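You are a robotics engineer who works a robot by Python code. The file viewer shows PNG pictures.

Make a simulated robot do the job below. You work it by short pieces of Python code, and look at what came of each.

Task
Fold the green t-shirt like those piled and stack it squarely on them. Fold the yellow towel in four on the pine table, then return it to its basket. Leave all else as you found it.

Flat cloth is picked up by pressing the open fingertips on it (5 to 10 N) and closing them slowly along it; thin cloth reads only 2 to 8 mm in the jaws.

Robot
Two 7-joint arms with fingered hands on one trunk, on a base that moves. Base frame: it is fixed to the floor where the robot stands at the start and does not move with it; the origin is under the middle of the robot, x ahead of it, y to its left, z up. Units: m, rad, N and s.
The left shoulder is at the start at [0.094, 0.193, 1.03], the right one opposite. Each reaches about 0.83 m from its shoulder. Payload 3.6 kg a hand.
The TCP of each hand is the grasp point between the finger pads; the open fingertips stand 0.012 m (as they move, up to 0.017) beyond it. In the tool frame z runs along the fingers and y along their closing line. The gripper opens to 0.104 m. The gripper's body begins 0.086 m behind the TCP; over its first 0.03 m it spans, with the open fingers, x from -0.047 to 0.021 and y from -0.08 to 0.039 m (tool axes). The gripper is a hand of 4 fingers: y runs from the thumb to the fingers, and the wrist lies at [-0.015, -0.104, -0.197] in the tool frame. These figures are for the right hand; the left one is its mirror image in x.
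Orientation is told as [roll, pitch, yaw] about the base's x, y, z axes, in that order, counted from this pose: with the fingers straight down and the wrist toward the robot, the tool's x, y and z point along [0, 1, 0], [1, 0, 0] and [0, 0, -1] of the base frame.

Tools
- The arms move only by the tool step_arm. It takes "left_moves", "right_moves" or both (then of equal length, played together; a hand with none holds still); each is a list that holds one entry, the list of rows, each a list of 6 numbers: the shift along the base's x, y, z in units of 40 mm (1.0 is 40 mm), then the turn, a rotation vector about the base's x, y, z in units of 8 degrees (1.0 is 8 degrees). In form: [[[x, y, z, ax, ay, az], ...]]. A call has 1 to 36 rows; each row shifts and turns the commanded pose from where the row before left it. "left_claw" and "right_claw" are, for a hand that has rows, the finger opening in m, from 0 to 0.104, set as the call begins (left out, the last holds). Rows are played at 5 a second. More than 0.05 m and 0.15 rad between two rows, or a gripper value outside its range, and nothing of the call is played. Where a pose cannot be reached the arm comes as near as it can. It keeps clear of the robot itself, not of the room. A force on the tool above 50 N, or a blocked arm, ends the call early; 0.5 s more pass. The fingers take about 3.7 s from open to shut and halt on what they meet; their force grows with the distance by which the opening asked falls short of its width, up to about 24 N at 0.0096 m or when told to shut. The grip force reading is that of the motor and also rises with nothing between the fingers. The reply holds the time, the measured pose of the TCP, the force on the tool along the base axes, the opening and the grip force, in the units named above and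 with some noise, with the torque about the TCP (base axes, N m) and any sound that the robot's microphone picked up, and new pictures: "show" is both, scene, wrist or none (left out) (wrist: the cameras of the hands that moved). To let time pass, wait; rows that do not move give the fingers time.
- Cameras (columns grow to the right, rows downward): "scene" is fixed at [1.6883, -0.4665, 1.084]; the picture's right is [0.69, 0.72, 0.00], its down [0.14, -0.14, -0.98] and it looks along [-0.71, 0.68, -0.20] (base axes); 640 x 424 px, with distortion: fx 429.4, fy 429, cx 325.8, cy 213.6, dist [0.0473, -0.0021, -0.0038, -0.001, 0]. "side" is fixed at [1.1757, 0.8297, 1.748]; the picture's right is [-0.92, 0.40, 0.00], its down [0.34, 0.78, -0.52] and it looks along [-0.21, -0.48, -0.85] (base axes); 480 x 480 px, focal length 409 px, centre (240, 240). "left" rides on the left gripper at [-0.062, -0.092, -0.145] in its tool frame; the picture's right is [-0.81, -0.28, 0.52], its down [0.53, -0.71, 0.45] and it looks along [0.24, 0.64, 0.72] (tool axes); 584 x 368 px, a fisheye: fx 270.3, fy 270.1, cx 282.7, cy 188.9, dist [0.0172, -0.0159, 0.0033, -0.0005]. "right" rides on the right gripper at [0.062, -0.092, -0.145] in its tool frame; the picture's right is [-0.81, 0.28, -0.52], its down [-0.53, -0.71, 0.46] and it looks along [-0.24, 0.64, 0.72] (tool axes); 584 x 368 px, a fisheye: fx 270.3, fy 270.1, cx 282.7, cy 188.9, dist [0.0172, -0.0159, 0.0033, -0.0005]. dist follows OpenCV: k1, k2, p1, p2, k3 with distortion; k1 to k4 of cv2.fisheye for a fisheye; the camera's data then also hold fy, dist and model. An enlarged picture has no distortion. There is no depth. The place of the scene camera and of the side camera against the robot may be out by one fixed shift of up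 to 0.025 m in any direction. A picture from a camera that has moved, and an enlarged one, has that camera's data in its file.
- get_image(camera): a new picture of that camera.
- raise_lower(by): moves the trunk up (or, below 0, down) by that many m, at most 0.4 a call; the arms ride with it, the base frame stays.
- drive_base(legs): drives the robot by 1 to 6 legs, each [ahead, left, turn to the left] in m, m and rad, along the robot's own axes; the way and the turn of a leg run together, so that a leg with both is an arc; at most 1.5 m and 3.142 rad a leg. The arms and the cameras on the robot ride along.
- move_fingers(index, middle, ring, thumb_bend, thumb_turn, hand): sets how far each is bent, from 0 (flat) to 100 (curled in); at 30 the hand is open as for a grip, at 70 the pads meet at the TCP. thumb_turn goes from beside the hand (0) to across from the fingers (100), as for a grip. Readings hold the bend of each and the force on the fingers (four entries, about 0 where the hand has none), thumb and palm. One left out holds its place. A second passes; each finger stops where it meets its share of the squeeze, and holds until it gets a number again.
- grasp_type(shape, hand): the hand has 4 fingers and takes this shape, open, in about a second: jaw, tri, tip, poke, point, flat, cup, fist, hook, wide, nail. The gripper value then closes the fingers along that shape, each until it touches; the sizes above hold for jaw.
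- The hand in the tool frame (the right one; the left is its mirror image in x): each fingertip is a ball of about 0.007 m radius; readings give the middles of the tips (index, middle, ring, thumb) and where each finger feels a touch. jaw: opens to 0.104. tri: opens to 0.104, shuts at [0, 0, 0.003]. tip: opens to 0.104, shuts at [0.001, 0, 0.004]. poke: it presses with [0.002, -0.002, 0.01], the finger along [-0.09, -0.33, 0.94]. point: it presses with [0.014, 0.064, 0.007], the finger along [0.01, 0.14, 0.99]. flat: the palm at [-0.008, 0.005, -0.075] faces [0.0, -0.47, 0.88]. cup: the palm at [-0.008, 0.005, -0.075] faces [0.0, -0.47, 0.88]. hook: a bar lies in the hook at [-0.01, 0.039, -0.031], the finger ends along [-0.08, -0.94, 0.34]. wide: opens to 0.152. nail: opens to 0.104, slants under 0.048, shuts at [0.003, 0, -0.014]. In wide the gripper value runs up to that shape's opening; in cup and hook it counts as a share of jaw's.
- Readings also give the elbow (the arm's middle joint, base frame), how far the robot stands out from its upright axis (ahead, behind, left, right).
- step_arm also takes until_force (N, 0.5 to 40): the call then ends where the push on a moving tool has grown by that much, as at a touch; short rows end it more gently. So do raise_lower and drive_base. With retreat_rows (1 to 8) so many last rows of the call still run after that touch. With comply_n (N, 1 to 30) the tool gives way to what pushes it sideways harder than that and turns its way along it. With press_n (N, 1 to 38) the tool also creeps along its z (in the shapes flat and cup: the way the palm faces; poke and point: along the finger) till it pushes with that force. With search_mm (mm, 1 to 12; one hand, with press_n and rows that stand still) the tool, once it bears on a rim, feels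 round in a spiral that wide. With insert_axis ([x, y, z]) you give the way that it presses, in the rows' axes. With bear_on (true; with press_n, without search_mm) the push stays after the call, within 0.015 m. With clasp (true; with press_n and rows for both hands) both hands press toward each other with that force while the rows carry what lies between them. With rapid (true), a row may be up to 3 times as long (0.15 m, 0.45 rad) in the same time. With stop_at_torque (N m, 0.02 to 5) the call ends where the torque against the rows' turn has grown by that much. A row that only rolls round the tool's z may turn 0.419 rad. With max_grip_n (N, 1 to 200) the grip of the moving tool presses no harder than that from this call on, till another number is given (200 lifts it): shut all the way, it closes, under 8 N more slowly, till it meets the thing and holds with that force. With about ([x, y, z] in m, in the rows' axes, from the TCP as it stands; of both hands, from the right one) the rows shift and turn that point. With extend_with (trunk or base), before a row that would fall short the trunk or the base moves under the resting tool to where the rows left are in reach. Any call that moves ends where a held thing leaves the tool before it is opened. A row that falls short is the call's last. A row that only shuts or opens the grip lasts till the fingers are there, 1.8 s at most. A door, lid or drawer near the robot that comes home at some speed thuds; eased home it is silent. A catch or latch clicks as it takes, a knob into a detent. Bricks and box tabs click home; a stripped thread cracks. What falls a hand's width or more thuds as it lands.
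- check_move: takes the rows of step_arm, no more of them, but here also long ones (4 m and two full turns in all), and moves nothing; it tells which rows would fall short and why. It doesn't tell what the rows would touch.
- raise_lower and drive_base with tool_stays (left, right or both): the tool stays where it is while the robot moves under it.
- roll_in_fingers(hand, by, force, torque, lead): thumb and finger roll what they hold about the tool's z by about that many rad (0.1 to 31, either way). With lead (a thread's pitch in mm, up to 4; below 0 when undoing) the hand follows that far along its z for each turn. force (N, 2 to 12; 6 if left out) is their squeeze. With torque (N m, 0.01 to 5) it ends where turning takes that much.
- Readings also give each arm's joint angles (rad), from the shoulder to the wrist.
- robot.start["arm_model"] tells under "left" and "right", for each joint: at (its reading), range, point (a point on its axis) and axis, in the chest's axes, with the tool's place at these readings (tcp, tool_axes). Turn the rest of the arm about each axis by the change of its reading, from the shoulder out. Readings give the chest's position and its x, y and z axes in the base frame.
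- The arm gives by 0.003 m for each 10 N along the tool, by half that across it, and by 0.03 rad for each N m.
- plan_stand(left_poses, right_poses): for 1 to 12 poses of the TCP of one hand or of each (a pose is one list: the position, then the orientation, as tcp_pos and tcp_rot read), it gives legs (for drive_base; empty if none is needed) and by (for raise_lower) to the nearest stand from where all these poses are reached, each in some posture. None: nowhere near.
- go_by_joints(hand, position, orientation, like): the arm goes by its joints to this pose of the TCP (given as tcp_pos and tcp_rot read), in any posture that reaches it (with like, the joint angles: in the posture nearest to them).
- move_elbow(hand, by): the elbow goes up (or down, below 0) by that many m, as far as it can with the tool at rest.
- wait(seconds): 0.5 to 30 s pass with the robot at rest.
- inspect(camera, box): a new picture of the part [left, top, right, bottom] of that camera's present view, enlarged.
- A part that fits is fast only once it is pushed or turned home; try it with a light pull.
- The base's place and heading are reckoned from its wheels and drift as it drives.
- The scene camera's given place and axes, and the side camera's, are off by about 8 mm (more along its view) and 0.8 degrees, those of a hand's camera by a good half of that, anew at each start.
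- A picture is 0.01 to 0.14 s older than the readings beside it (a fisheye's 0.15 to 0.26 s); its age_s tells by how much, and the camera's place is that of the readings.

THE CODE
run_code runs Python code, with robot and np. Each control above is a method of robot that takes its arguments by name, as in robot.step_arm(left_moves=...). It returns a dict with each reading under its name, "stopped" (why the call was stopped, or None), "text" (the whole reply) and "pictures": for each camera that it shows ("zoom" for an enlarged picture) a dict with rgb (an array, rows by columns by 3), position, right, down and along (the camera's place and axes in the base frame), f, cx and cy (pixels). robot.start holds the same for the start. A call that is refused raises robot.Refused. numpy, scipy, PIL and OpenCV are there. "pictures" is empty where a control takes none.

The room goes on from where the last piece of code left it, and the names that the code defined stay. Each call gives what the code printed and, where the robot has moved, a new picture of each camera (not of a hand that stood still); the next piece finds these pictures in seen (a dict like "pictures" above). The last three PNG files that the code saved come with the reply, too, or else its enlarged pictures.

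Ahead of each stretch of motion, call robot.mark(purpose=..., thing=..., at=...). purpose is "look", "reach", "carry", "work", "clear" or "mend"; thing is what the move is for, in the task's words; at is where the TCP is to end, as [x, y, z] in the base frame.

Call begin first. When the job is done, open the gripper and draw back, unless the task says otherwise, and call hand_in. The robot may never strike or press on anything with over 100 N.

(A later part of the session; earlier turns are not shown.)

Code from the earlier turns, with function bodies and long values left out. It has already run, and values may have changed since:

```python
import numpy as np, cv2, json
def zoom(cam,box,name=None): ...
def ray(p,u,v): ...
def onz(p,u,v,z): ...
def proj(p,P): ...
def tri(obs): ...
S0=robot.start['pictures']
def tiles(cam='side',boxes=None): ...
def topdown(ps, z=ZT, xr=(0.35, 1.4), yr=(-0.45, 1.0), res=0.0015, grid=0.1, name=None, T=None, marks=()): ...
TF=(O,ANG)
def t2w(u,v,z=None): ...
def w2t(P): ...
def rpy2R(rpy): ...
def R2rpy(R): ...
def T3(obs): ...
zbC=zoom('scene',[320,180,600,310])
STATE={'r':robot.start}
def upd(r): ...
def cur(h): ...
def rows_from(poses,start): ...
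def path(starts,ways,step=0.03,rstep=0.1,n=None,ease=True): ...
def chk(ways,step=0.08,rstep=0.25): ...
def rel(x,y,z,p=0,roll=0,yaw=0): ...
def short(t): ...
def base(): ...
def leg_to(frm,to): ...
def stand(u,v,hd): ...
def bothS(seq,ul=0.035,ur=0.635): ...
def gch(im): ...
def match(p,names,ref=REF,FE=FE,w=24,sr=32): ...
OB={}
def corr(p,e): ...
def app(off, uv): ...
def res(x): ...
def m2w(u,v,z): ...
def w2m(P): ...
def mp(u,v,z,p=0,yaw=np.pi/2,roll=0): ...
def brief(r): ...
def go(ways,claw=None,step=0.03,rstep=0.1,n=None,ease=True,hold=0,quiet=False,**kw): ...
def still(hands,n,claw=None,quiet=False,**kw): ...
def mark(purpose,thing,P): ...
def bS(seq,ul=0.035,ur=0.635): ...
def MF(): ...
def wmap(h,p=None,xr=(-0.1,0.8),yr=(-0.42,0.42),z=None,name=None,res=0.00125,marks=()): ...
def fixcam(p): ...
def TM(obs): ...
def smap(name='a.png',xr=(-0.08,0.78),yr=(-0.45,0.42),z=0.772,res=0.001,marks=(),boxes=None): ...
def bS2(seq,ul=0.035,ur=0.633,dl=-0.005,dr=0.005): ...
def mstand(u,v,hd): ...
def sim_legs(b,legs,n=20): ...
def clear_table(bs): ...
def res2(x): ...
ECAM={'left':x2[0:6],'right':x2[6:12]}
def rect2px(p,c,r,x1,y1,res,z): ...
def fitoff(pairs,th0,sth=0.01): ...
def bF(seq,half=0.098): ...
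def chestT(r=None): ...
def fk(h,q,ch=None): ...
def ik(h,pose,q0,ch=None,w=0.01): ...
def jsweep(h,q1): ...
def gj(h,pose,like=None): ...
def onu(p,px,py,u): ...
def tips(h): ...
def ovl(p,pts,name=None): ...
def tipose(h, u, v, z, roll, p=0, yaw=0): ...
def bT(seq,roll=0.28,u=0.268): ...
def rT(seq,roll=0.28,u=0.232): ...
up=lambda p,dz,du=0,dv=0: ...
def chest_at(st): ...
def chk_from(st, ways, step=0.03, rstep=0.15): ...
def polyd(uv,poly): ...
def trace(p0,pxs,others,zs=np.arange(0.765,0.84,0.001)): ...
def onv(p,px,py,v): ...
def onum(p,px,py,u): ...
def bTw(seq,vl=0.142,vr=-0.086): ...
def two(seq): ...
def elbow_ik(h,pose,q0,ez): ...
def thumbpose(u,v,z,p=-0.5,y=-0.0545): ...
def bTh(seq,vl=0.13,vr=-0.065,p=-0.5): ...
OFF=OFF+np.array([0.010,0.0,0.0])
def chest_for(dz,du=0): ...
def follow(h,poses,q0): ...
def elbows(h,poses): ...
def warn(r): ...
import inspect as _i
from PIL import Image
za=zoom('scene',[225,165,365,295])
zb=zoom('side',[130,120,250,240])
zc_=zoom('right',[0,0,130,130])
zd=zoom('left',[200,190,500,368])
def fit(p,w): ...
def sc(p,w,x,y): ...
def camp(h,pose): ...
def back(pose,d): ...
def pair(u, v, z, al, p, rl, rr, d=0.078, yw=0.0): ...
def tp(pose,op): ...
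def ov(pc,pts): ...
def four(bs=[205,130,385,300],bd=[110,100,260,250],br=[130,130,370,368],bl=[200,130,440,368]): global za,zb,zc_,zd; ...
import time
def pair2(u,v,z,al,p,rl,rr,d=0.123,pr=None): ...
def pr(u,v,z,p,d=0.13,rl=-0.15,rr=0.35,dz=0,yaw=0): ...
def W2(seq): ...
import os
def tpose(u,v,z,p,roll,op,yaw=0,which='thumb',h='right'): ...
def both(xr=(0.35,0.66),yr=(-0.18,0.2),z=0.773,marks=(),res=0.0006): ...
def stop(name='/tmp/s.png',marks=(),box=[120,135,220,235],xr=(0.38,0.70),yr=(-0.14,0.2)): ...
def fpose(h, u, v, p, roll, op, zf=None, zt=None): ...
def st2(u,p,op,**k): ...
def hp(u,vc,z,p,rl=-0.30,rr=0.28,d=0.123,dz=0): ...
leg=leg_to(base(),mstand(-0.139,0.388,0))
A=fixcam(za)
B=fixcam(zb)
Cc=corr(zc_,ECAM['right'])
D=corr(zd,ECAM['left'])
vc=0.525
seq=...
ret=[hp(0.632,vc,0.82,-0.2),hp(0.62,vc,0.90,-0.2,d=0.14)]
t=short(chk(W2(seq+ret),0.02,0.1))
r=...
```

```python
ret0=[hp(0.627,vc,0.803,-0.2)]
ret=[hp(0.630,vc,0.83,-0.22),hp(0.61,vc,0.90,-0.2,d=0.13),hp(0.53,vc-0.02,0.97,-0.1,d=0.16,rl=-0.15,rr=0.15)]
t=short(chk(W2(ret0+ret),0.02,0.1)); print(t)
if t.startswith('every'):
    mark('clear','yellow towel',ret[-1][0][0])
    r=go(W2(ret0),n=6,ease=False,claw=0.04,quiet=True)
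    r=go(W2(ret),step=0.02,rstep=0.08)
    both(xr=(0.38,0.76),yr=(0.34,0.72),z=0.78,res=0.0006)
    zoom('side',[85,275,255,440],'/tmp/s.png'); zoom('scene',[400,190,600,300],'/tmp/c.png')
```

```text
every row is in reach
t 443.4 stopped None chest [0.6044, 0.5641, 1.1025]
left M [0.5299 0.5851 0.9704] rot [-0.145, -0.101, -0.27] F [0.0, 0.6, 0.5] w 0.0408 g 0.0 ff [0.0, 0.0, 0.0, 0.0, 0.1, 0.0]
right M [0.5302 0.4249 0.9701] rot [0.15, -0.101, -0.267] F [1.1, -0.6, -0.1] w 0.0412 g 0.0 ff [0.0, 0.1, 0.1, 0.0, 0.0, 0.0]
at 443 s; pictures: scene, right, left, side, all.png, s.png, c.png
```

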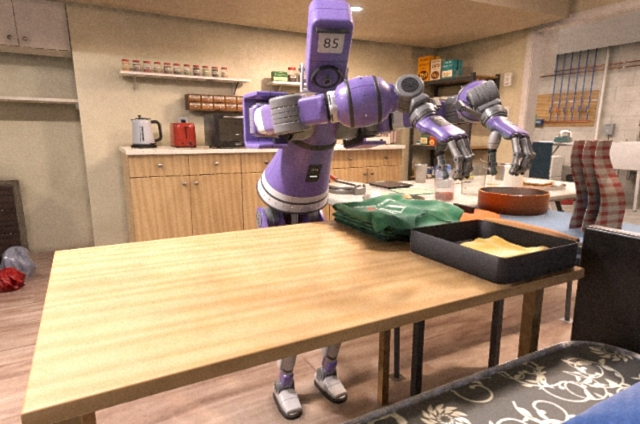

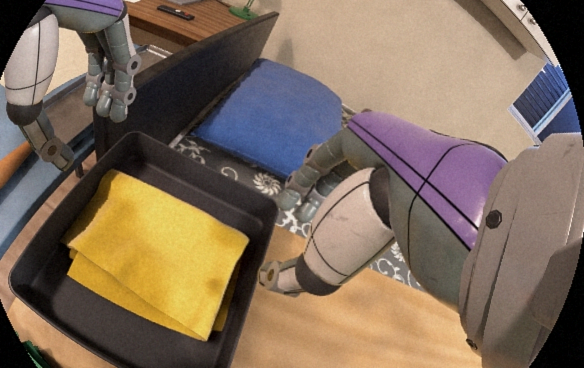

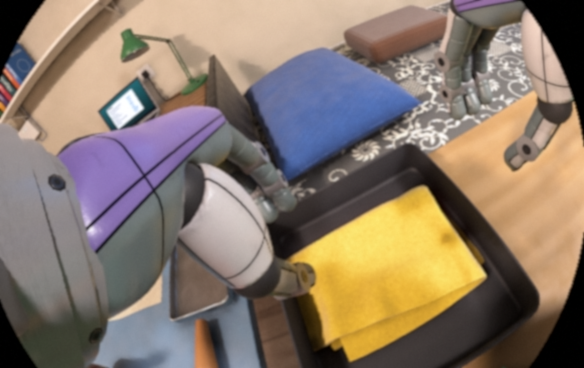

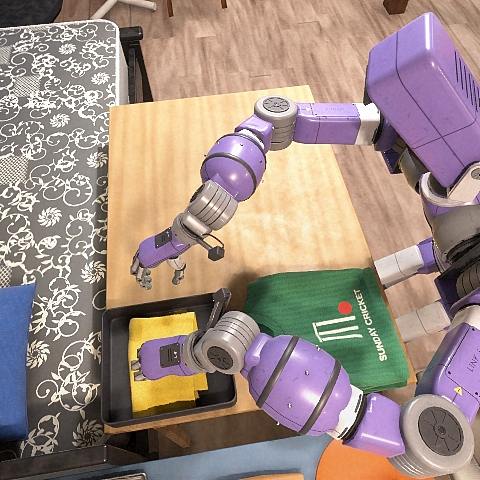

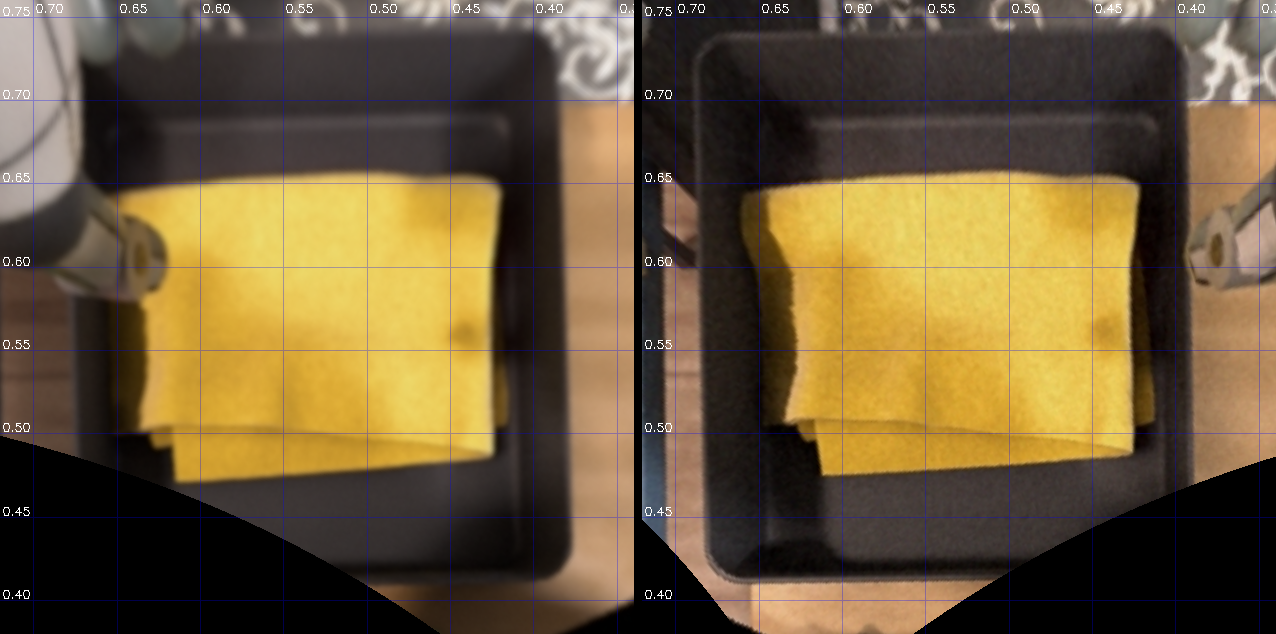

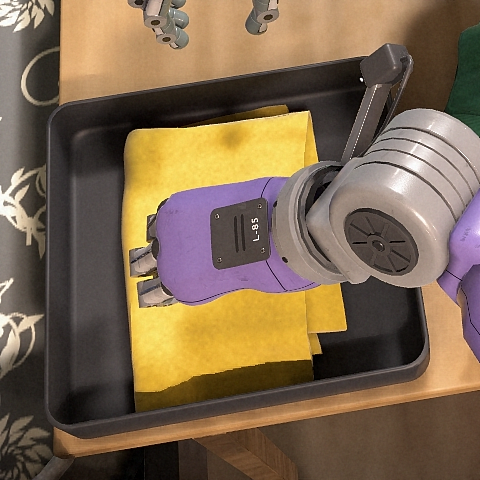

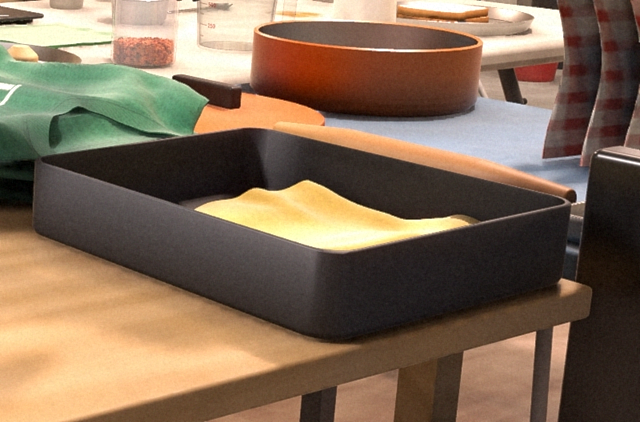

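```python
ps=robot.get_image(camera='scene')['pictures']['scene']; pd_=robot.get_image(camera='side')['pictures']['side']
print(S0.keys())
W=Image.new('RGB',(1290,910))
W.paste(Image.fromarray(S0['scene']['rgb']),(0,0)); W.paste(Image.fromarray(ps['rgb']),(645,0))
W.paste(Image.fromarray(S0['side']['rgb']),(0,428)); W.paste(Image.fromarray(pd_['rgb']),(645,428))
W.save('/tmp/all.png')
zs=[zoom('scene',b) for b in ([0,220,160,326],[200,320,360,424],[340,290,500,396],[320,150,480,256])]
W=Image.new('RGB',(1290,860))
for i,z in enumerate(zs): W.paste(fit(z,640),((i%2)*645,(i//2)*430))
W.save('/tmp/b.png')
```

```text
dict_keys(['scene', 'right', 'left', 'side'])
at 443 s; pictures: all.png, b.png
```

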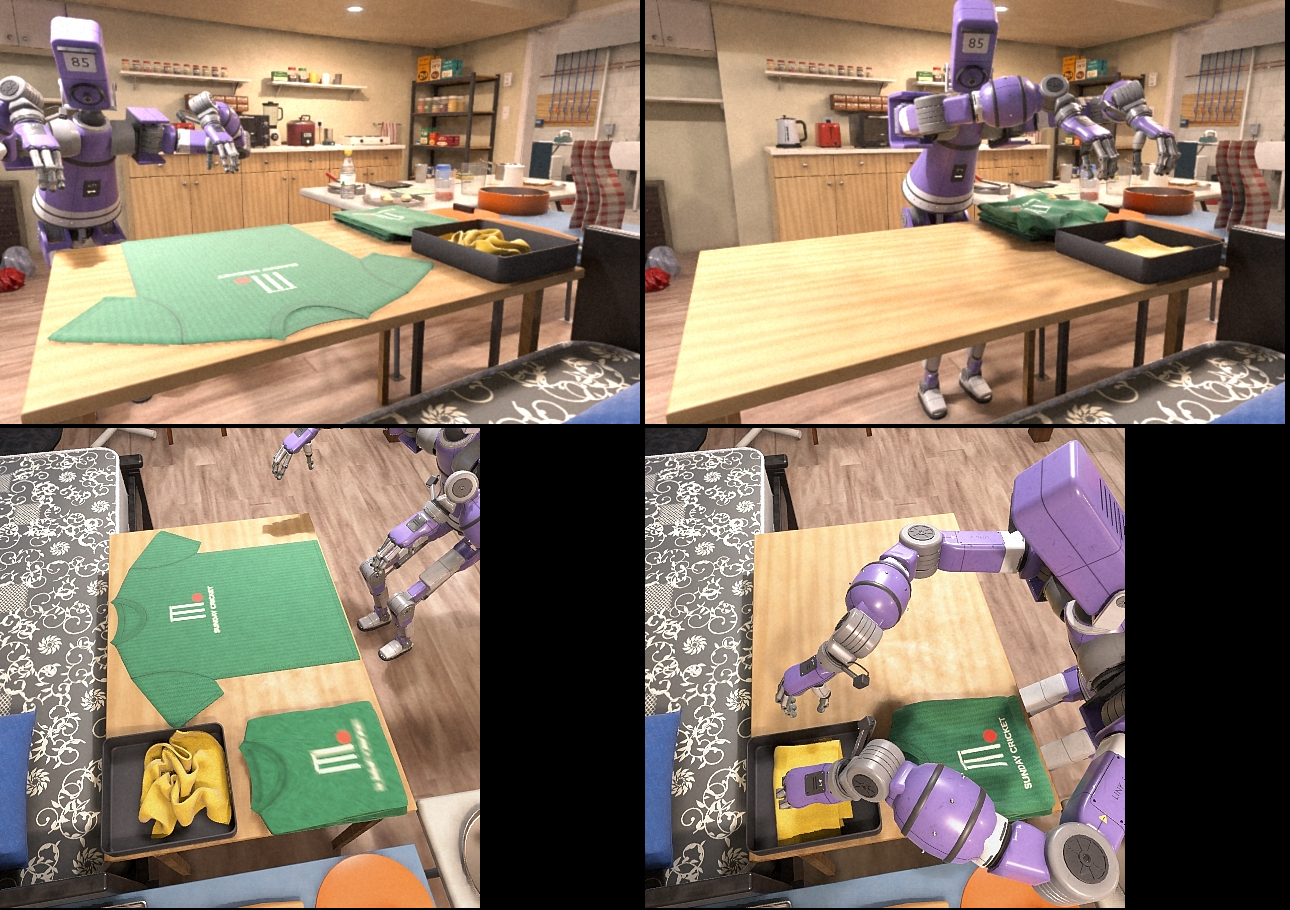

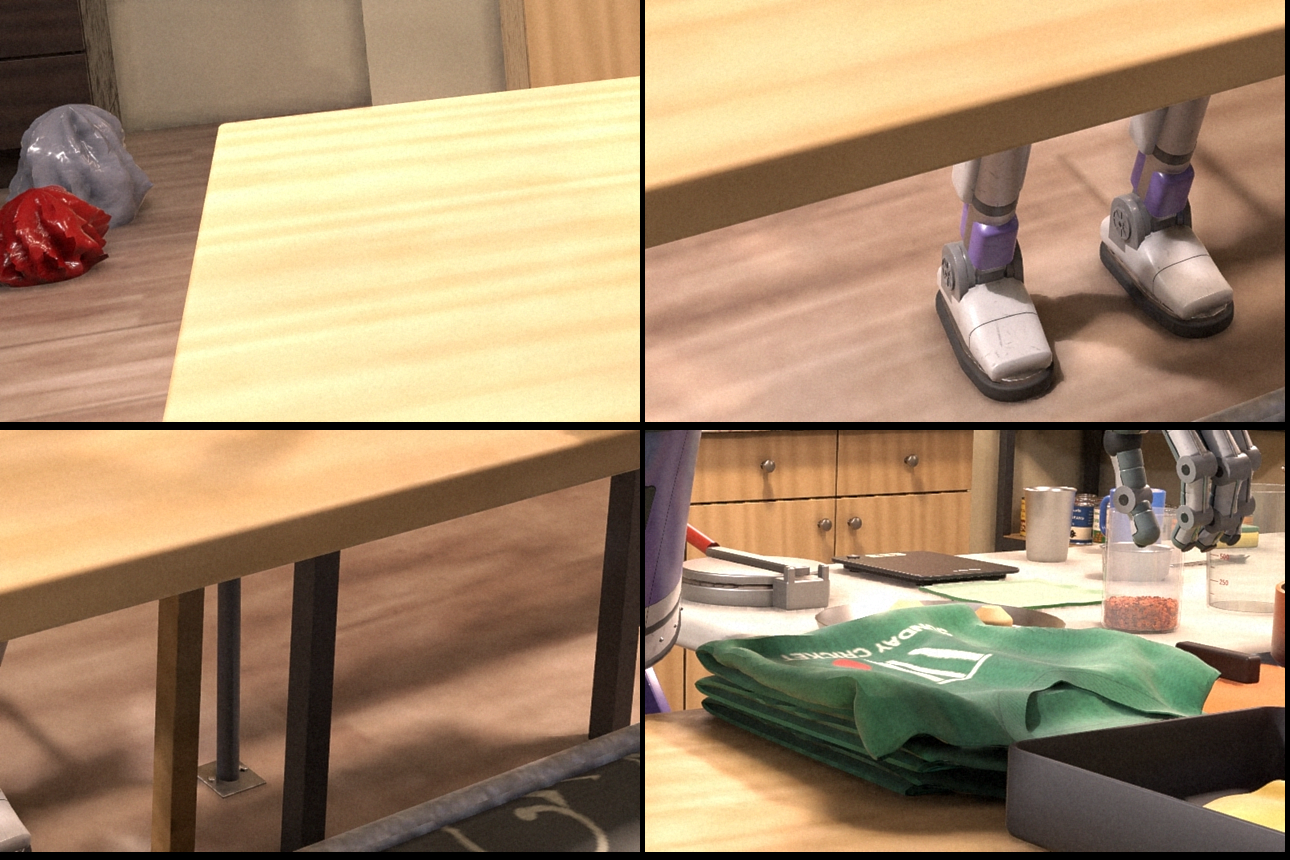

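```python
print(w2m([0,0,0]), -TF[1])
topdown([fixcam(pd_),],z=0.0,T=MF(),xr=(-1.2,0.4),yr=(-1.6,0.8),res=0.004,grid=0.2,name='/tmp/a.png')
topdown([fixcam(ps),],z=0.0,T=MF(),xr=(-2.0,0.6),yr=(-0.6,1.8),res=0.004,grid=0.2,name='/tmp/b.png')
def rp(a,l,z,p=0,yaw=0,roll=0):
    b=base(); c,s=np.cos(b[2]),np.sin(b[2])
    return (np.array([b[0]+c*a-s*l,b[1]+s*a+c*l,z]),rpy2R([roll,p,b[2]+yaw]))
ways={'left':[rp(0.58,0.17,1.06,0,0,-0.05)],'right':[rp(0.56,-0.17,1.06,0,-0.1,0.1)]}
print(short(chk(ways,0.03,0.1)), elbows('left',ways['left']).round(3)[[0,-1]], elbows('right',ways['right']).round(3)[[0,-1]])
print(STATE['r']['left_joint angles'],STATE['r']['right_joint angles'],w2m(STATE['r']['left_elbow']))
```

```text
[-0.50027347 -0.3131023   0.        ] 0.2564565796262357
every row is in reach [[0.164 0.79  1.14 ]
 [0.15  0.79  1.183]] [[ 0.245  0.122  1.109]
 [ 0.159 -0.023  1.14 ]]
[2.321, 0.829, -1.639, 1.52, 1.264, -0.99, 0.845] [2.176, 0.257, -1.415, 1.333, -2.185, 1.264, -1.976] [0.16875157 0.78675595 1.13      ]
at 443 s; pictures: scene, side, a.png, b.png
```

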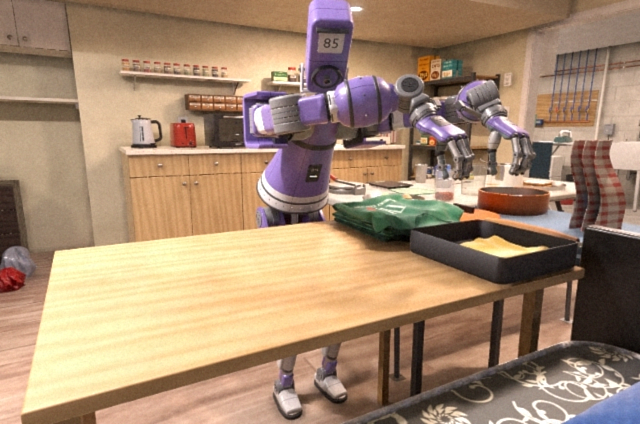

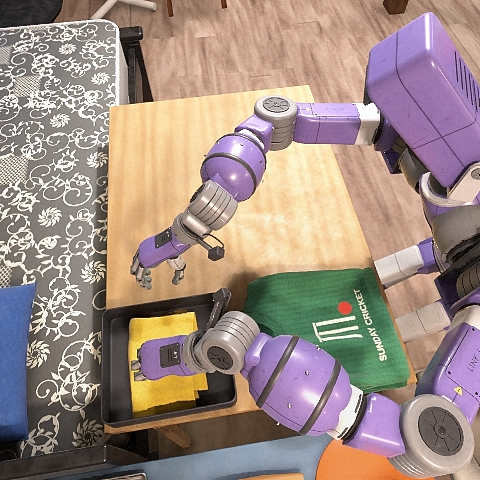

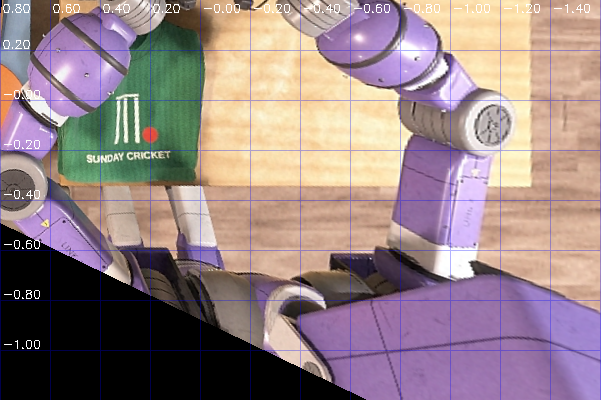

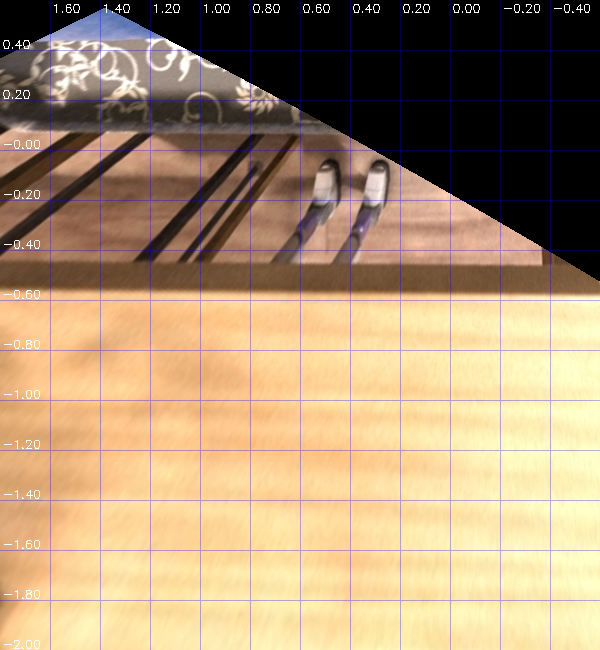

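```python
b=base(); s1=mstand(-0.27,0.12,0.15); s2=mstand(-0.36,-0.08,np.pi/2+0.25)
legs=[leg_to(b,s1),leg_to(s1,s2)]; print(legs)
tr=sim_legs(b,legs,6)
for q in tr:
    m=w2m([q[0],q[1],0]); hd=q[2]-TF[1]-OFF[2]; c,s=np.cos(hd),np.sin(hd)
    f=lambda a,l:(m[:2]+[c*a-s*l,s*a+c*l]).round(2)
    print(m[:2].round(2),round(hd,2),'knees',f(0.2,-0.16),f(0.2,0.16),'rear',f(-0.28,0),'Lelbow',f(0.29,0.45),'Lhand',f(0.62,0.17))
```

```text
[[-0.15053655330811372, -0.25786112924099586, 0.148421388951442], [-0.24600625719196503, -0.040342821059829434, 1.6707963267948964]]
[-0.16  0.34] 0.03 knees [0.04 0.19] [0.03 0.51] rear [-0.44  0.34] Lelbow [0.11 0.8 ] Lhand [0.45 0.53]
[-0.19  0.3 ] 0.05 knees [0.02 0.15] [0.   0.47] rear [-0.47  0.29] Lelbow [0.08 0.76] Lhand [0.42 0.5 ]
[-0.21  0.26] 0.08 knees [0.   0.11] [-0.02  0.43] rear [-0.49  0.23] Lelbow [0.04 0.73] Lhand [0.4  0.47]
[-0.23  0.21] 0.1 knees [-0.02  0.07] [-0.05  0.39] rear [-0.51  0.18] Lelbow [0.01 0.69] Lhand [0.37 0.44]
[-0.25  0.17] 0.13 knees [-0.03  0.03] [-0.07  0.35] rear [-0.53  0.13] Lelbow [-0.02  0.65] Lhand [0.34 0.41]
[-0.27  0.12] 0.15 knees [-0.05 -0.01] [-0.1   0.31] rear [-0.55  0.08] Lelbow [-0.05  0.61] Lhand [0.32 0.38]
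[-0.31  0.1 ] 0.43 knees [-0.06  0.04] [-0.19  0.33] rear [-0.56 -0.01] Lelbow [-0.23  0.63] Lhand [0.19 0.51]
[-0.34  0.07] 0.71 knees [-0.08  0.08] [-0.29  0.33] rear [-0.55 -0.11] Lelbow [-0.41  0.61] Lhand [0.02 0.61]
[-0.36  0.04] 0.99 knees [-0.12  0.12] [-0.38  0.29] rear [-0.51 -0.19] Lelbow [-0.57  0.53] Lhand [-0.16  0.65]
[-0.37  0.  ] 1.26 knees [-0.16  0.14] [-0.46  0.24] rear [-0.46 -0.27] Lelbow [-0.71  0.41] Lhand [-0.35  0.64]
[-0.37 -0.04] 1.54 knees [-0.21  0.15] [-0.53  0.16] rear [-0.38 -0.32] Lelbow [-0.81  0.26] Lhand [-0.52  0.58]
[-0.36 -0.08] 1.82 knees [-0.25  0.15] [-0.56  0.07] rear [-0.29 -0.35] Lelbow [-0.87  0.09] Lhand [-0.68  0.48]
at 443 s; pictures: none, as the robot has not moved
```

```python
mark('look','water bottle',m2w(-0.68,0.45,1.06))
r=go(ways,claw=0.07,step=0.03,rstep=0.1,quiet=True); brief(r)
r=upd(robot.drive_base(legs=legs)); brief(r); print(w2m(list(base()[:2])+[0]),base()[2]-TF[1]-OFF[2]); print([l for l in r['text'].split('\n') if 'sound' in l or 'heard' in l])
```

```text
t 446.1 stopped None chest [0.6049, 0.564, 1.0994]
left M [0.4339 0.555  1.0596] rot [-0.051, 0.0, -0.271] F [-0.3, 0.3, 0.1] w 0.0688 g 0.2 ff [0.0, 0.1, 0.0, 0.1, 0.0, 0.0]
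right M [0.4142 0.2186 1.0595] rot [0.101, -0.004, -0.365] F [1.0, -0.8, -0.1] w 0.0688 g 0.0 ff [0.0, 0.1, 0.0, 0.0, 0.0, 0.1]
t 453.3 stopped None chest [0.2052, 0.2558, 1.0994]
left M [-0.6656  0.4319  1.0595] rot [-0.051, 0.0, 1.559] F [-0.3, 0.0, 0.3] w 0.0688 g 0.0 ff [0.1, 0.0, 0.0, 0.0, 0.0, 0.1]
right M [-0.3355  0.4994  1.0598] rot [0.101, -0.003, 1.464] F [0.4, 0.6, 0.6] w 0.0688 g 0.1 ff [0.0, 0.0, 0.0, 0.0, 0.1, 0.0]
[-0.35471627 -0.07843862  0.        ] 1.8295786110485581
[]
at 453 s; pictures: scene, right, left, side
```

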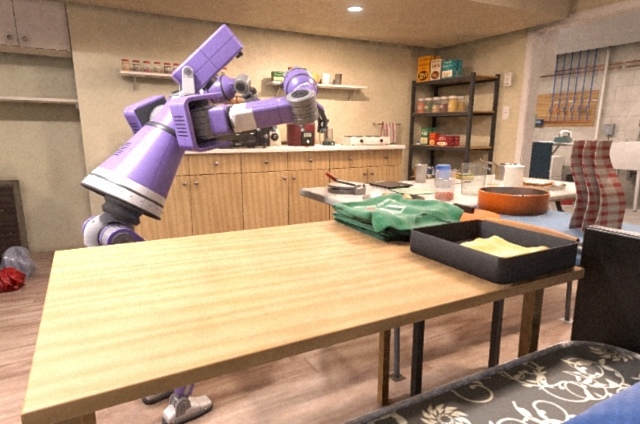

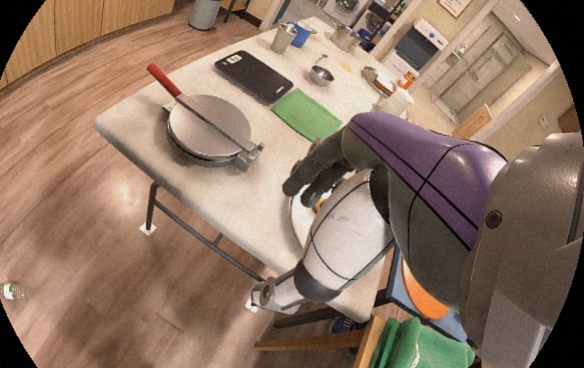

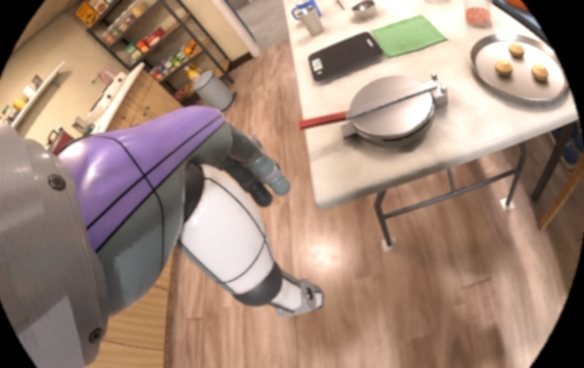

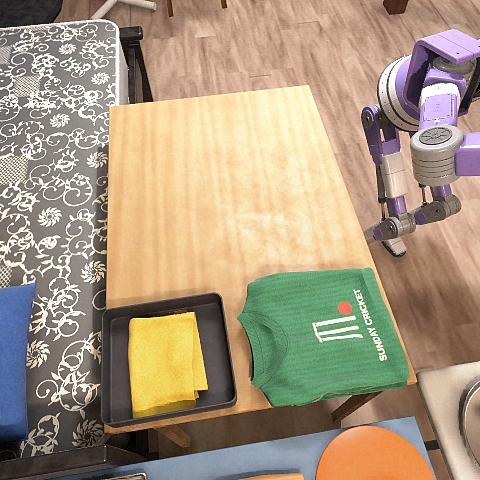

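```python
zB=zoom('right',[0,255,75,330],'/tmp/a.png')
pr_=robot.get_image(camera='right')['pictures']['right']; pl_=robot.get_image(camera='left')['pictures']['left']
wmap('right',p=pr_,xr=(-1.9,0.0),yr=(-0.5,1.4),z=0.03,name='/tmp/b.png',res=0.0025)
wmap('left',p=pl_,xr=(-1.9,0.0),yr=(-0.5,1.4),z=0.03,name='/tmp/c.png',res=0.0025)
PR0,PL0=pr_,pl_
```

```text
at 453 s; pictures: a.png, b.png, c.png
```

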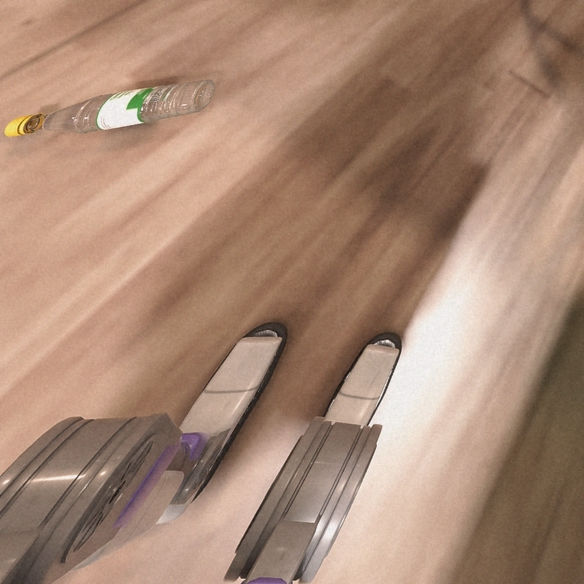

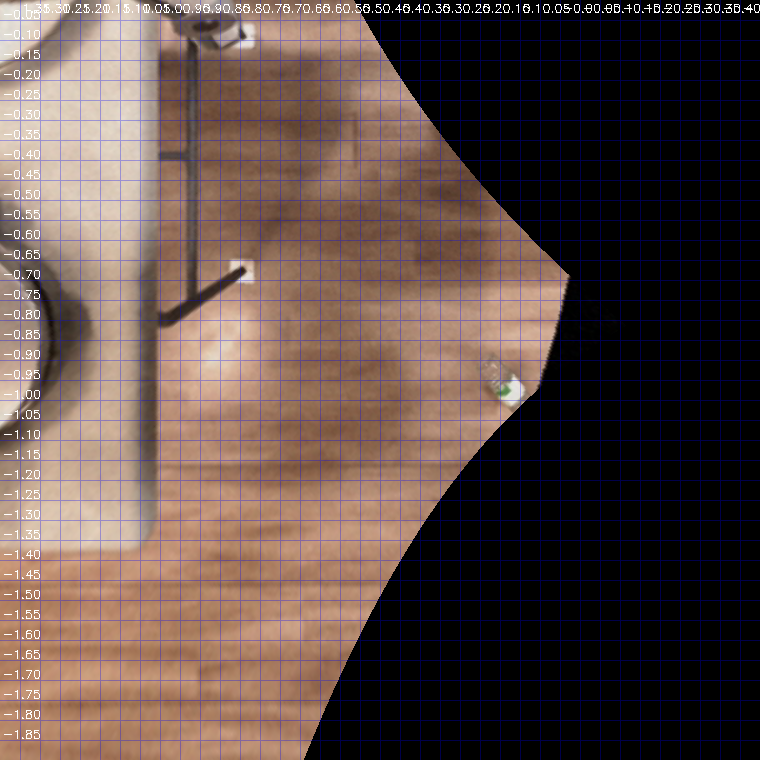

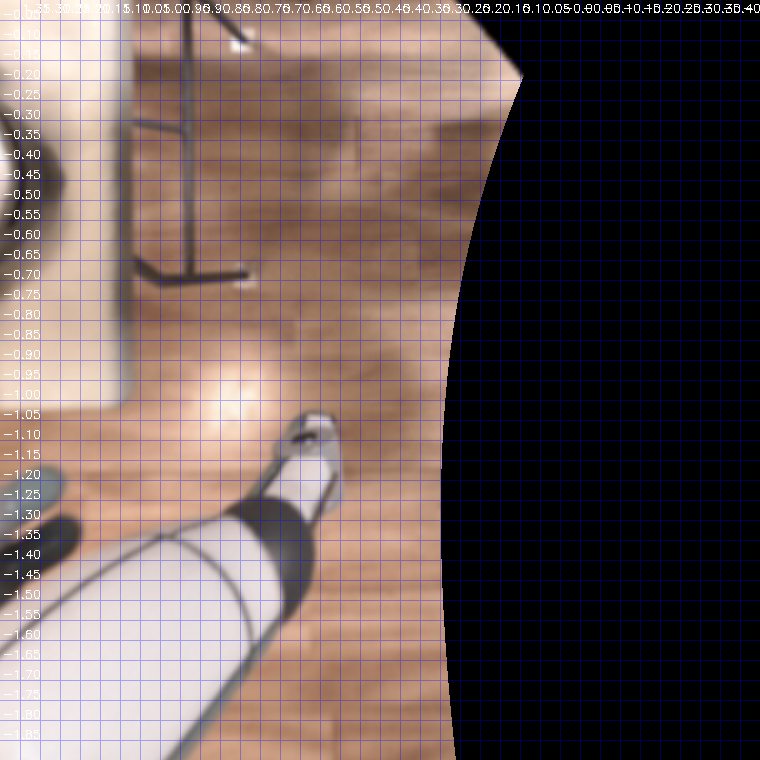

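```python
Z=corr(zB,ECAM['right'])
Bb=w2m(onz(Z,212,94,0.03)); Bc=w2m(onz(Z,8,127,0.03)); print(Bb,Bc,np.linalg.norm(Bb-Bc))
print('width',np.linalg.norm(onz(Z,150,87,0.03)-onz(Z,150,122,0.03)))
print(robot.start['text'][:1800])
am=robot.start['arm_model']['left']; print(am)
```

```text
[-0.88562947  0.19292461  0.03      ] [-1.05982331  0.04300688  0.03      ] 0.22982345324941347
width 0.07075473283405158
t: 0.0
left_tcp_pos: [0.4646, 0.2487, 0.9431]
left_tcp_rot: [-0.002, 0.002, 0.002]
left_wrist_force: [0.0, 0.0, 0.0]
left_torque: [0.0, 0.0, 0.0]
left_grip_width: 0.1036
left_grasp_force: 0.1
left_shape: jaw
left_bend: [30.0, 30.0, 30.0, 30.0, 97.0]
left_finger forces: [0.0, 0.0, 0.1, 0.0, 0.0, 0.0]
left_fingertips: [[-0.006, 0.0585, 0.0032], [0.0108, 0.0584, 0.0041], [0.0283, 0.0596, -0.0011], [0.0001, -0.0591, 0.0024]]
left_joint angles: [1.826, 1.208, -0.696, 2.309, 1.265, -1.693, 0.934]
left_elbow: [0.222, 0.478, 1.004]
right_tcp_pos: [0.5222, -0.2148, 0.9378]
right_tcp_rot: [-0.002, 0.002, -0.002]
right_wrist_force: [0.0, 0.0, 0.0]
right_torque: [0.0, 0.0, 0.0]
right_grip_width: 0.1036
right_grasp_force: 0.1
right_shape: jaw
right_bend: [30.0, 30.0, 30.0, 30.0, 97.0]
right_finger forces: [0.1, 0.1, 0.0, 0.1, 0.1, 0.1]
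right_fingertips: [[0.0064, 0.0583, 0.0029], [-0.0116, 0.0594, 0.0038], [-0.0278, 0.0593, 0.0001], [-0.0005, -0.0593, 0.0018]]
right_joint angles: [1.801, 0.925, -0.684, 2.131, -2.075, 1.808, -2.267]
right_elbow: [0.29, -0.431, 0.971]
trunk travel left (down, up): [-0.258, 0.278]
robot x, y, heading: [-0.0031, 0.0027, 0.001]
stands out: [0.6, 0.29, 0.55, 0.51]
chest position: [0.0783, -0.0, 1.0422]
chest axes: [[0.8054, 0.0, -0.5927], [0.0, 1.0, 0.0], [0.5927, 0.0, 0.8054]]
{'at': [1.82596, 1.20794, -0.69551, 2.30872, 1.26467, -1.69279, 0.93427], 'range': [[-1.15192, 2.96706], [-0.40143, 2.56563], [-2.56563, 2.56563], [0.03491, 2.51327], [-2.86234, 2.86234], [-2.00713, 2.00713], [-3.00197, 3.00197]], 'point': [[0.02, 0.1246, 0.0], [0.02, 0.1926, 0.0], [0.0522, 0.2801, 0.0084], [0.1384, 0.4777, 0.054], [0.1584, 0.4199, 0.1289], [0.1691, 0.2638, 0.2466], [0.2217, 0.2638, 0.2308]], 'axis': [[0.0, -1.0, 0.0], [-0.2524, 0.0, 0.9676], [-0.3435, -0.9349, -0.0896], [0.8562, -0.2725, -0.4389], [-0.0544, 0.7972, -0.6012], [-0.2319, -0.5957, -0.769], [-0.9574, -0.0001, 0.2888]], 'slides': [False, False, False, False, False, False, False], 'tcp': [0.3699, 0.2487, 0.1492], 'tool_axes': [[-0.0006, 1.0, -0.0016], [0.8068, 0.0015, 0.5908], [0.5908, -0.0009, -0.8068]]}
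at 453 s; pictures: none, as the robot has not moved
```

```python
def P6(pose): return [float(a) for a in pose[0]]+[float(a) for a in R2rpy(pose[1])]
ax=(Bc-Bb)[:2]; ax/=np.linalg.norm(ax); psi=np.arctan2(-ax[0],ax[1]); print(ax,psi)
gc=Bb[:2]+ax*0.10
for z in (0.03,0.045,0.06,0.1):
  for p_ in (0,0.25,0.5):
    try:
        r=robot.plan_stand(right_poses=[P6(mp(gc[0],gc[1],z,p_,psi,0))])
        print(z,p_,r['text'][:300].replace('\n',' | '))
    except robot.Refused as e: print(z,p_,'refused',e)
```

```text
[-0.75794633 -0.65231692] 2.281433597569501
0.03 0 legs: [[0.0, 0.6, 0.0], [0.0, 0.0, 0.262]] | by: -0.3
0.03 0.25 legs: [[0.0, 0.525, 0.0], [0.0, 0.0, 0.524]] | by: -0.3
0.03 0.5 legs: [[0.075, 0.375, 0.0], [0.0, 0.0, 1.047]] | by: -0.3
0.045 0 legs: [[0.0, 0.6, 0.0], [0.0, 0.0, 0.262]] | by: -0.3
0.045 0.25 legs: [[0.0, 0.525, 0.0], [0.0, 0.0, 0.524]] | by: -0.3
0.045 0.5 legs: [[0.075, 0.375, 0.0], [0.0, 0.0, 1.047]] | by: -0.3
0.06 0 legs: [[0.0, 0.6, 0.0], [0.0, 0.0, 0.262]] | by: -0.3
0.06 0.25 legs: [[0.0, 0.525, 0.0], [0.0, 0.0, 0.524]] | by: -0.3
0.06 0.5 legs: [[0.075, 0.375, 0.0], [0.0, 0.0, 1.047]] | by: -0.3
0.1 0 legs: [[0.0, 0.6, 0.0], [0.0, 0.0, 0.262]] | by: -0.3
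0.1 0.25 legs: [[0.0, 0.6, 0.0], [0.0, 0.0, 0.262]] | by: -0.3
0.1 0.5 legs: [[0.0, 0.525, 0.0], [0.0, 0.0, 0.524]] | by: -0.3
at 453 s; pictures: scene, side
```

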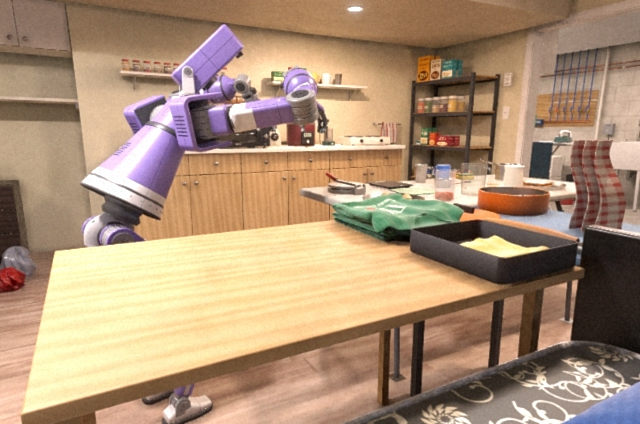

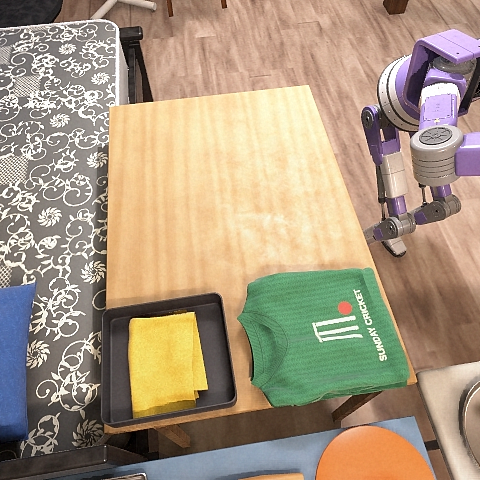

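```python
import glob
for f in sorted(glob.glob('/tmp/*.png'),key=os.path.getmtime): print(f,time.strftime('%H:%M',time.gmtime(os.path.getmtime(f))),Image.open(f).size)
BP=m2w(-0.376,0.705,0.86)
def walk(o,nm,d=0):
    if isinstance(o,dict):
        if 'rgb' in o and 'position' in o: yield nm,o
        elif d<3:
            for k,v in list(o.items()): yield from walk(v,f'{nm}[{k!r}]',d+1)
    elif isinstance(o,(list,tuple)) and d<3 and len(o)<60:
        for k,v in enumerate(o): yield from walk(v,f'{nm}[{k}]',d+1)
found=[]; ids=set()
for k,v in list(globals().items()):
    if k.startswith('__'): continue
    for nm,p in walk(v,k):
        if id(p['rgb']) in ids: continue
        ids.add(id(p['rgb']))
        uv=proj(p,BP)[0]; h,w=p['rgb'].shape[:2]
        if 0<=uv[0]<w and 0<=uv[1]<h: found.append((nm,p,uv)); print(nm,uv.round(),round(p['f']),np.round(p['position'],2))
```

```text
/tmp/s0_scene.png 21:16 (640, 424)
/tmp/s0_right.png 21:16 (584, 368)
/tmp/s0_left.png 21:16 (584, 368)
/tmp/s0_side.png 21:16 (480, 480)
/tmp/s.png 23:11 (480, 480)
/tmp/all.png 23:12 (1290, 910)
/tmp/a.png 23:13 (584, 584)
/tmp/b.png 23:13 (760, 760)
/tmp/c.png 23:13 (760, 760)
seen['scene'] [357. 177.] 429 [ 1.69 -0.47  1.08]
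seen['right'] [264. 178.] 270 [0.32 0.66 1.21]
seen['left'] [472.  85.] 270 [0.1  0.68 1.21]
zs[3] [148. 107.] 1712 [ 1.69 -0.47  1.08]
S0['scene'] [357. 177.] 429 [ 1.69 -0.47  1.08]
zbC [85. 53.] 997 [ 1.69 -0.47  1.08]
STATE['r']['pictures']['scene'] [357. 177.] 429 [ 1.69 -0.47  1.08]
S1 [490. 128.] 1009 [ 1.71 -0.47  1.08]
OB[(1, 'left')][0] [151. 110.] 270 [ 0.63 -0.17  1.16]
zc [546.  26.] 1576 [ 1.69 -0.47  1.08]
S2['scene'] [357. 177.] 429 [ 1.69 -0.47  1.08]
z2 [497. 116.] 1068 [ 1.69 -0.47  1.08]
ims['scene'] [357. 177.] 429 [ 1.69 -0.47  1.08]
ps [357. 177.] 429 [ 1.69 -0.47  1.08]
pr_ [264. 178.] 270 [0.32 0.66 1.21]
pl_ [472.  85.] 270 [0.1  0.68 1.21]
at 453 s; pictures: none, as the robot has not moved
```

```python
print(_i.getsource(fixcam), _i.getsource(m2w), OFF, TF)
for zz_ in (0.755,0.86,0.974): print(proj(fixcam(S0['scene']),m2w(-0.376,0.705,zz_)))
W=Image.new('RGB',(1300,1000))
im=Image.fromarray(S0['scene']['rgb']).crop((318,138,388,208)).resize((630,630),Image.BICUBIC); W.paste(im,(0,0))
im=Image.fromarray(seen['scene']['rgb']).crop((318,138,388,208)).resize((630,630),Image.BICUBIC); W.paste(im,(640,0))
W.paste(Image.fromarray(zbC['rgb']).resize((520,343)),(0,640))
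W.paste(Image.fromarray(OB[(1,'left')][0]['rgb']),(640,632))
W.save('/tmp/all.png')
zB2=zoom('right',[4,280,34,310],'/tmp/a.png')
```

```text
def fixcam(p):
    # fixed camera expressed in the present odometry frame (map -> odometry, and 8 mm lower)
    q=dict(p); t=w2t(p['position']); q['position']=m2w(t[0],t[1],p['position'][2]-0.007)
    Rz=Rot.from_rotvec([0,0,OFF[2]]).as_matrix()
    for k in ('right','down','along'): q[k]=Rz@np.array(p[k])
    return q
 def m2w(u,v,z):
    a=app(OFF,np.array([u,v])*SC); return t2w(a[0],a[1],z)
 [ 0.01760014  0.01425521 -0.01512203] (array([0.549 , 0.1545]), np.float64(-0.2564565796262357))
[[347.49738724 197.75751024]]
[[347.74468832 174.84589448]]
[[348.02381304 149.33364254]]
at 453 s; pictures: all.png, a.png
```

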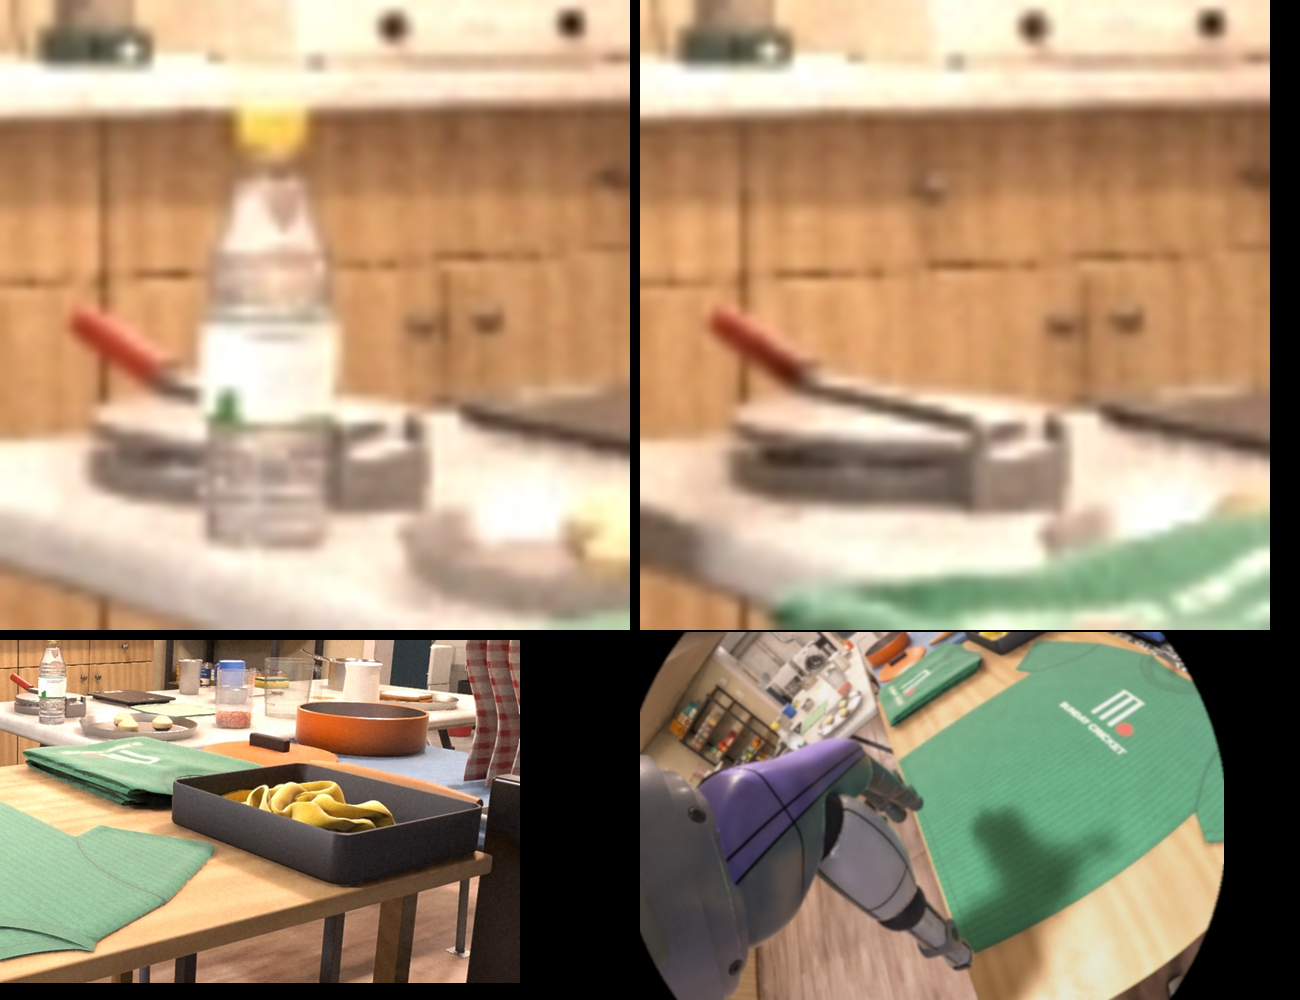

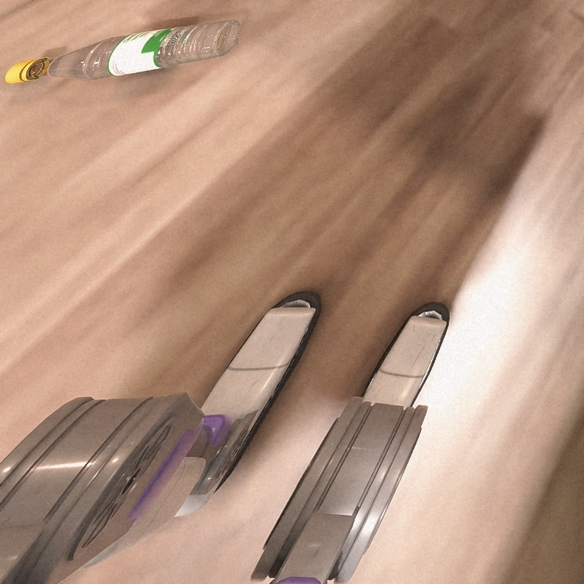

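```python
W=Image.new('RGB',(1300,900))
W.paste(Image.fromarray(zbC['rgb']).crop((25,0,105,120)).resize((600,900),Image.LANCZOS),(0,0))
W.paste(Image.fromarray(zB2['rgb']).crop((0,0,260,110)).resize((690,292),Image.LANCZOS),(605,0))
W.paste(Image.fromarray(OB[(1,'left')][0]['rgb']).crop((120,80,200,140)).resize((690,517),Image.LANCZOS),(605,300))
W.save('/tmp/all.png')
```

```text
at 453 s; pictures: all.png
```

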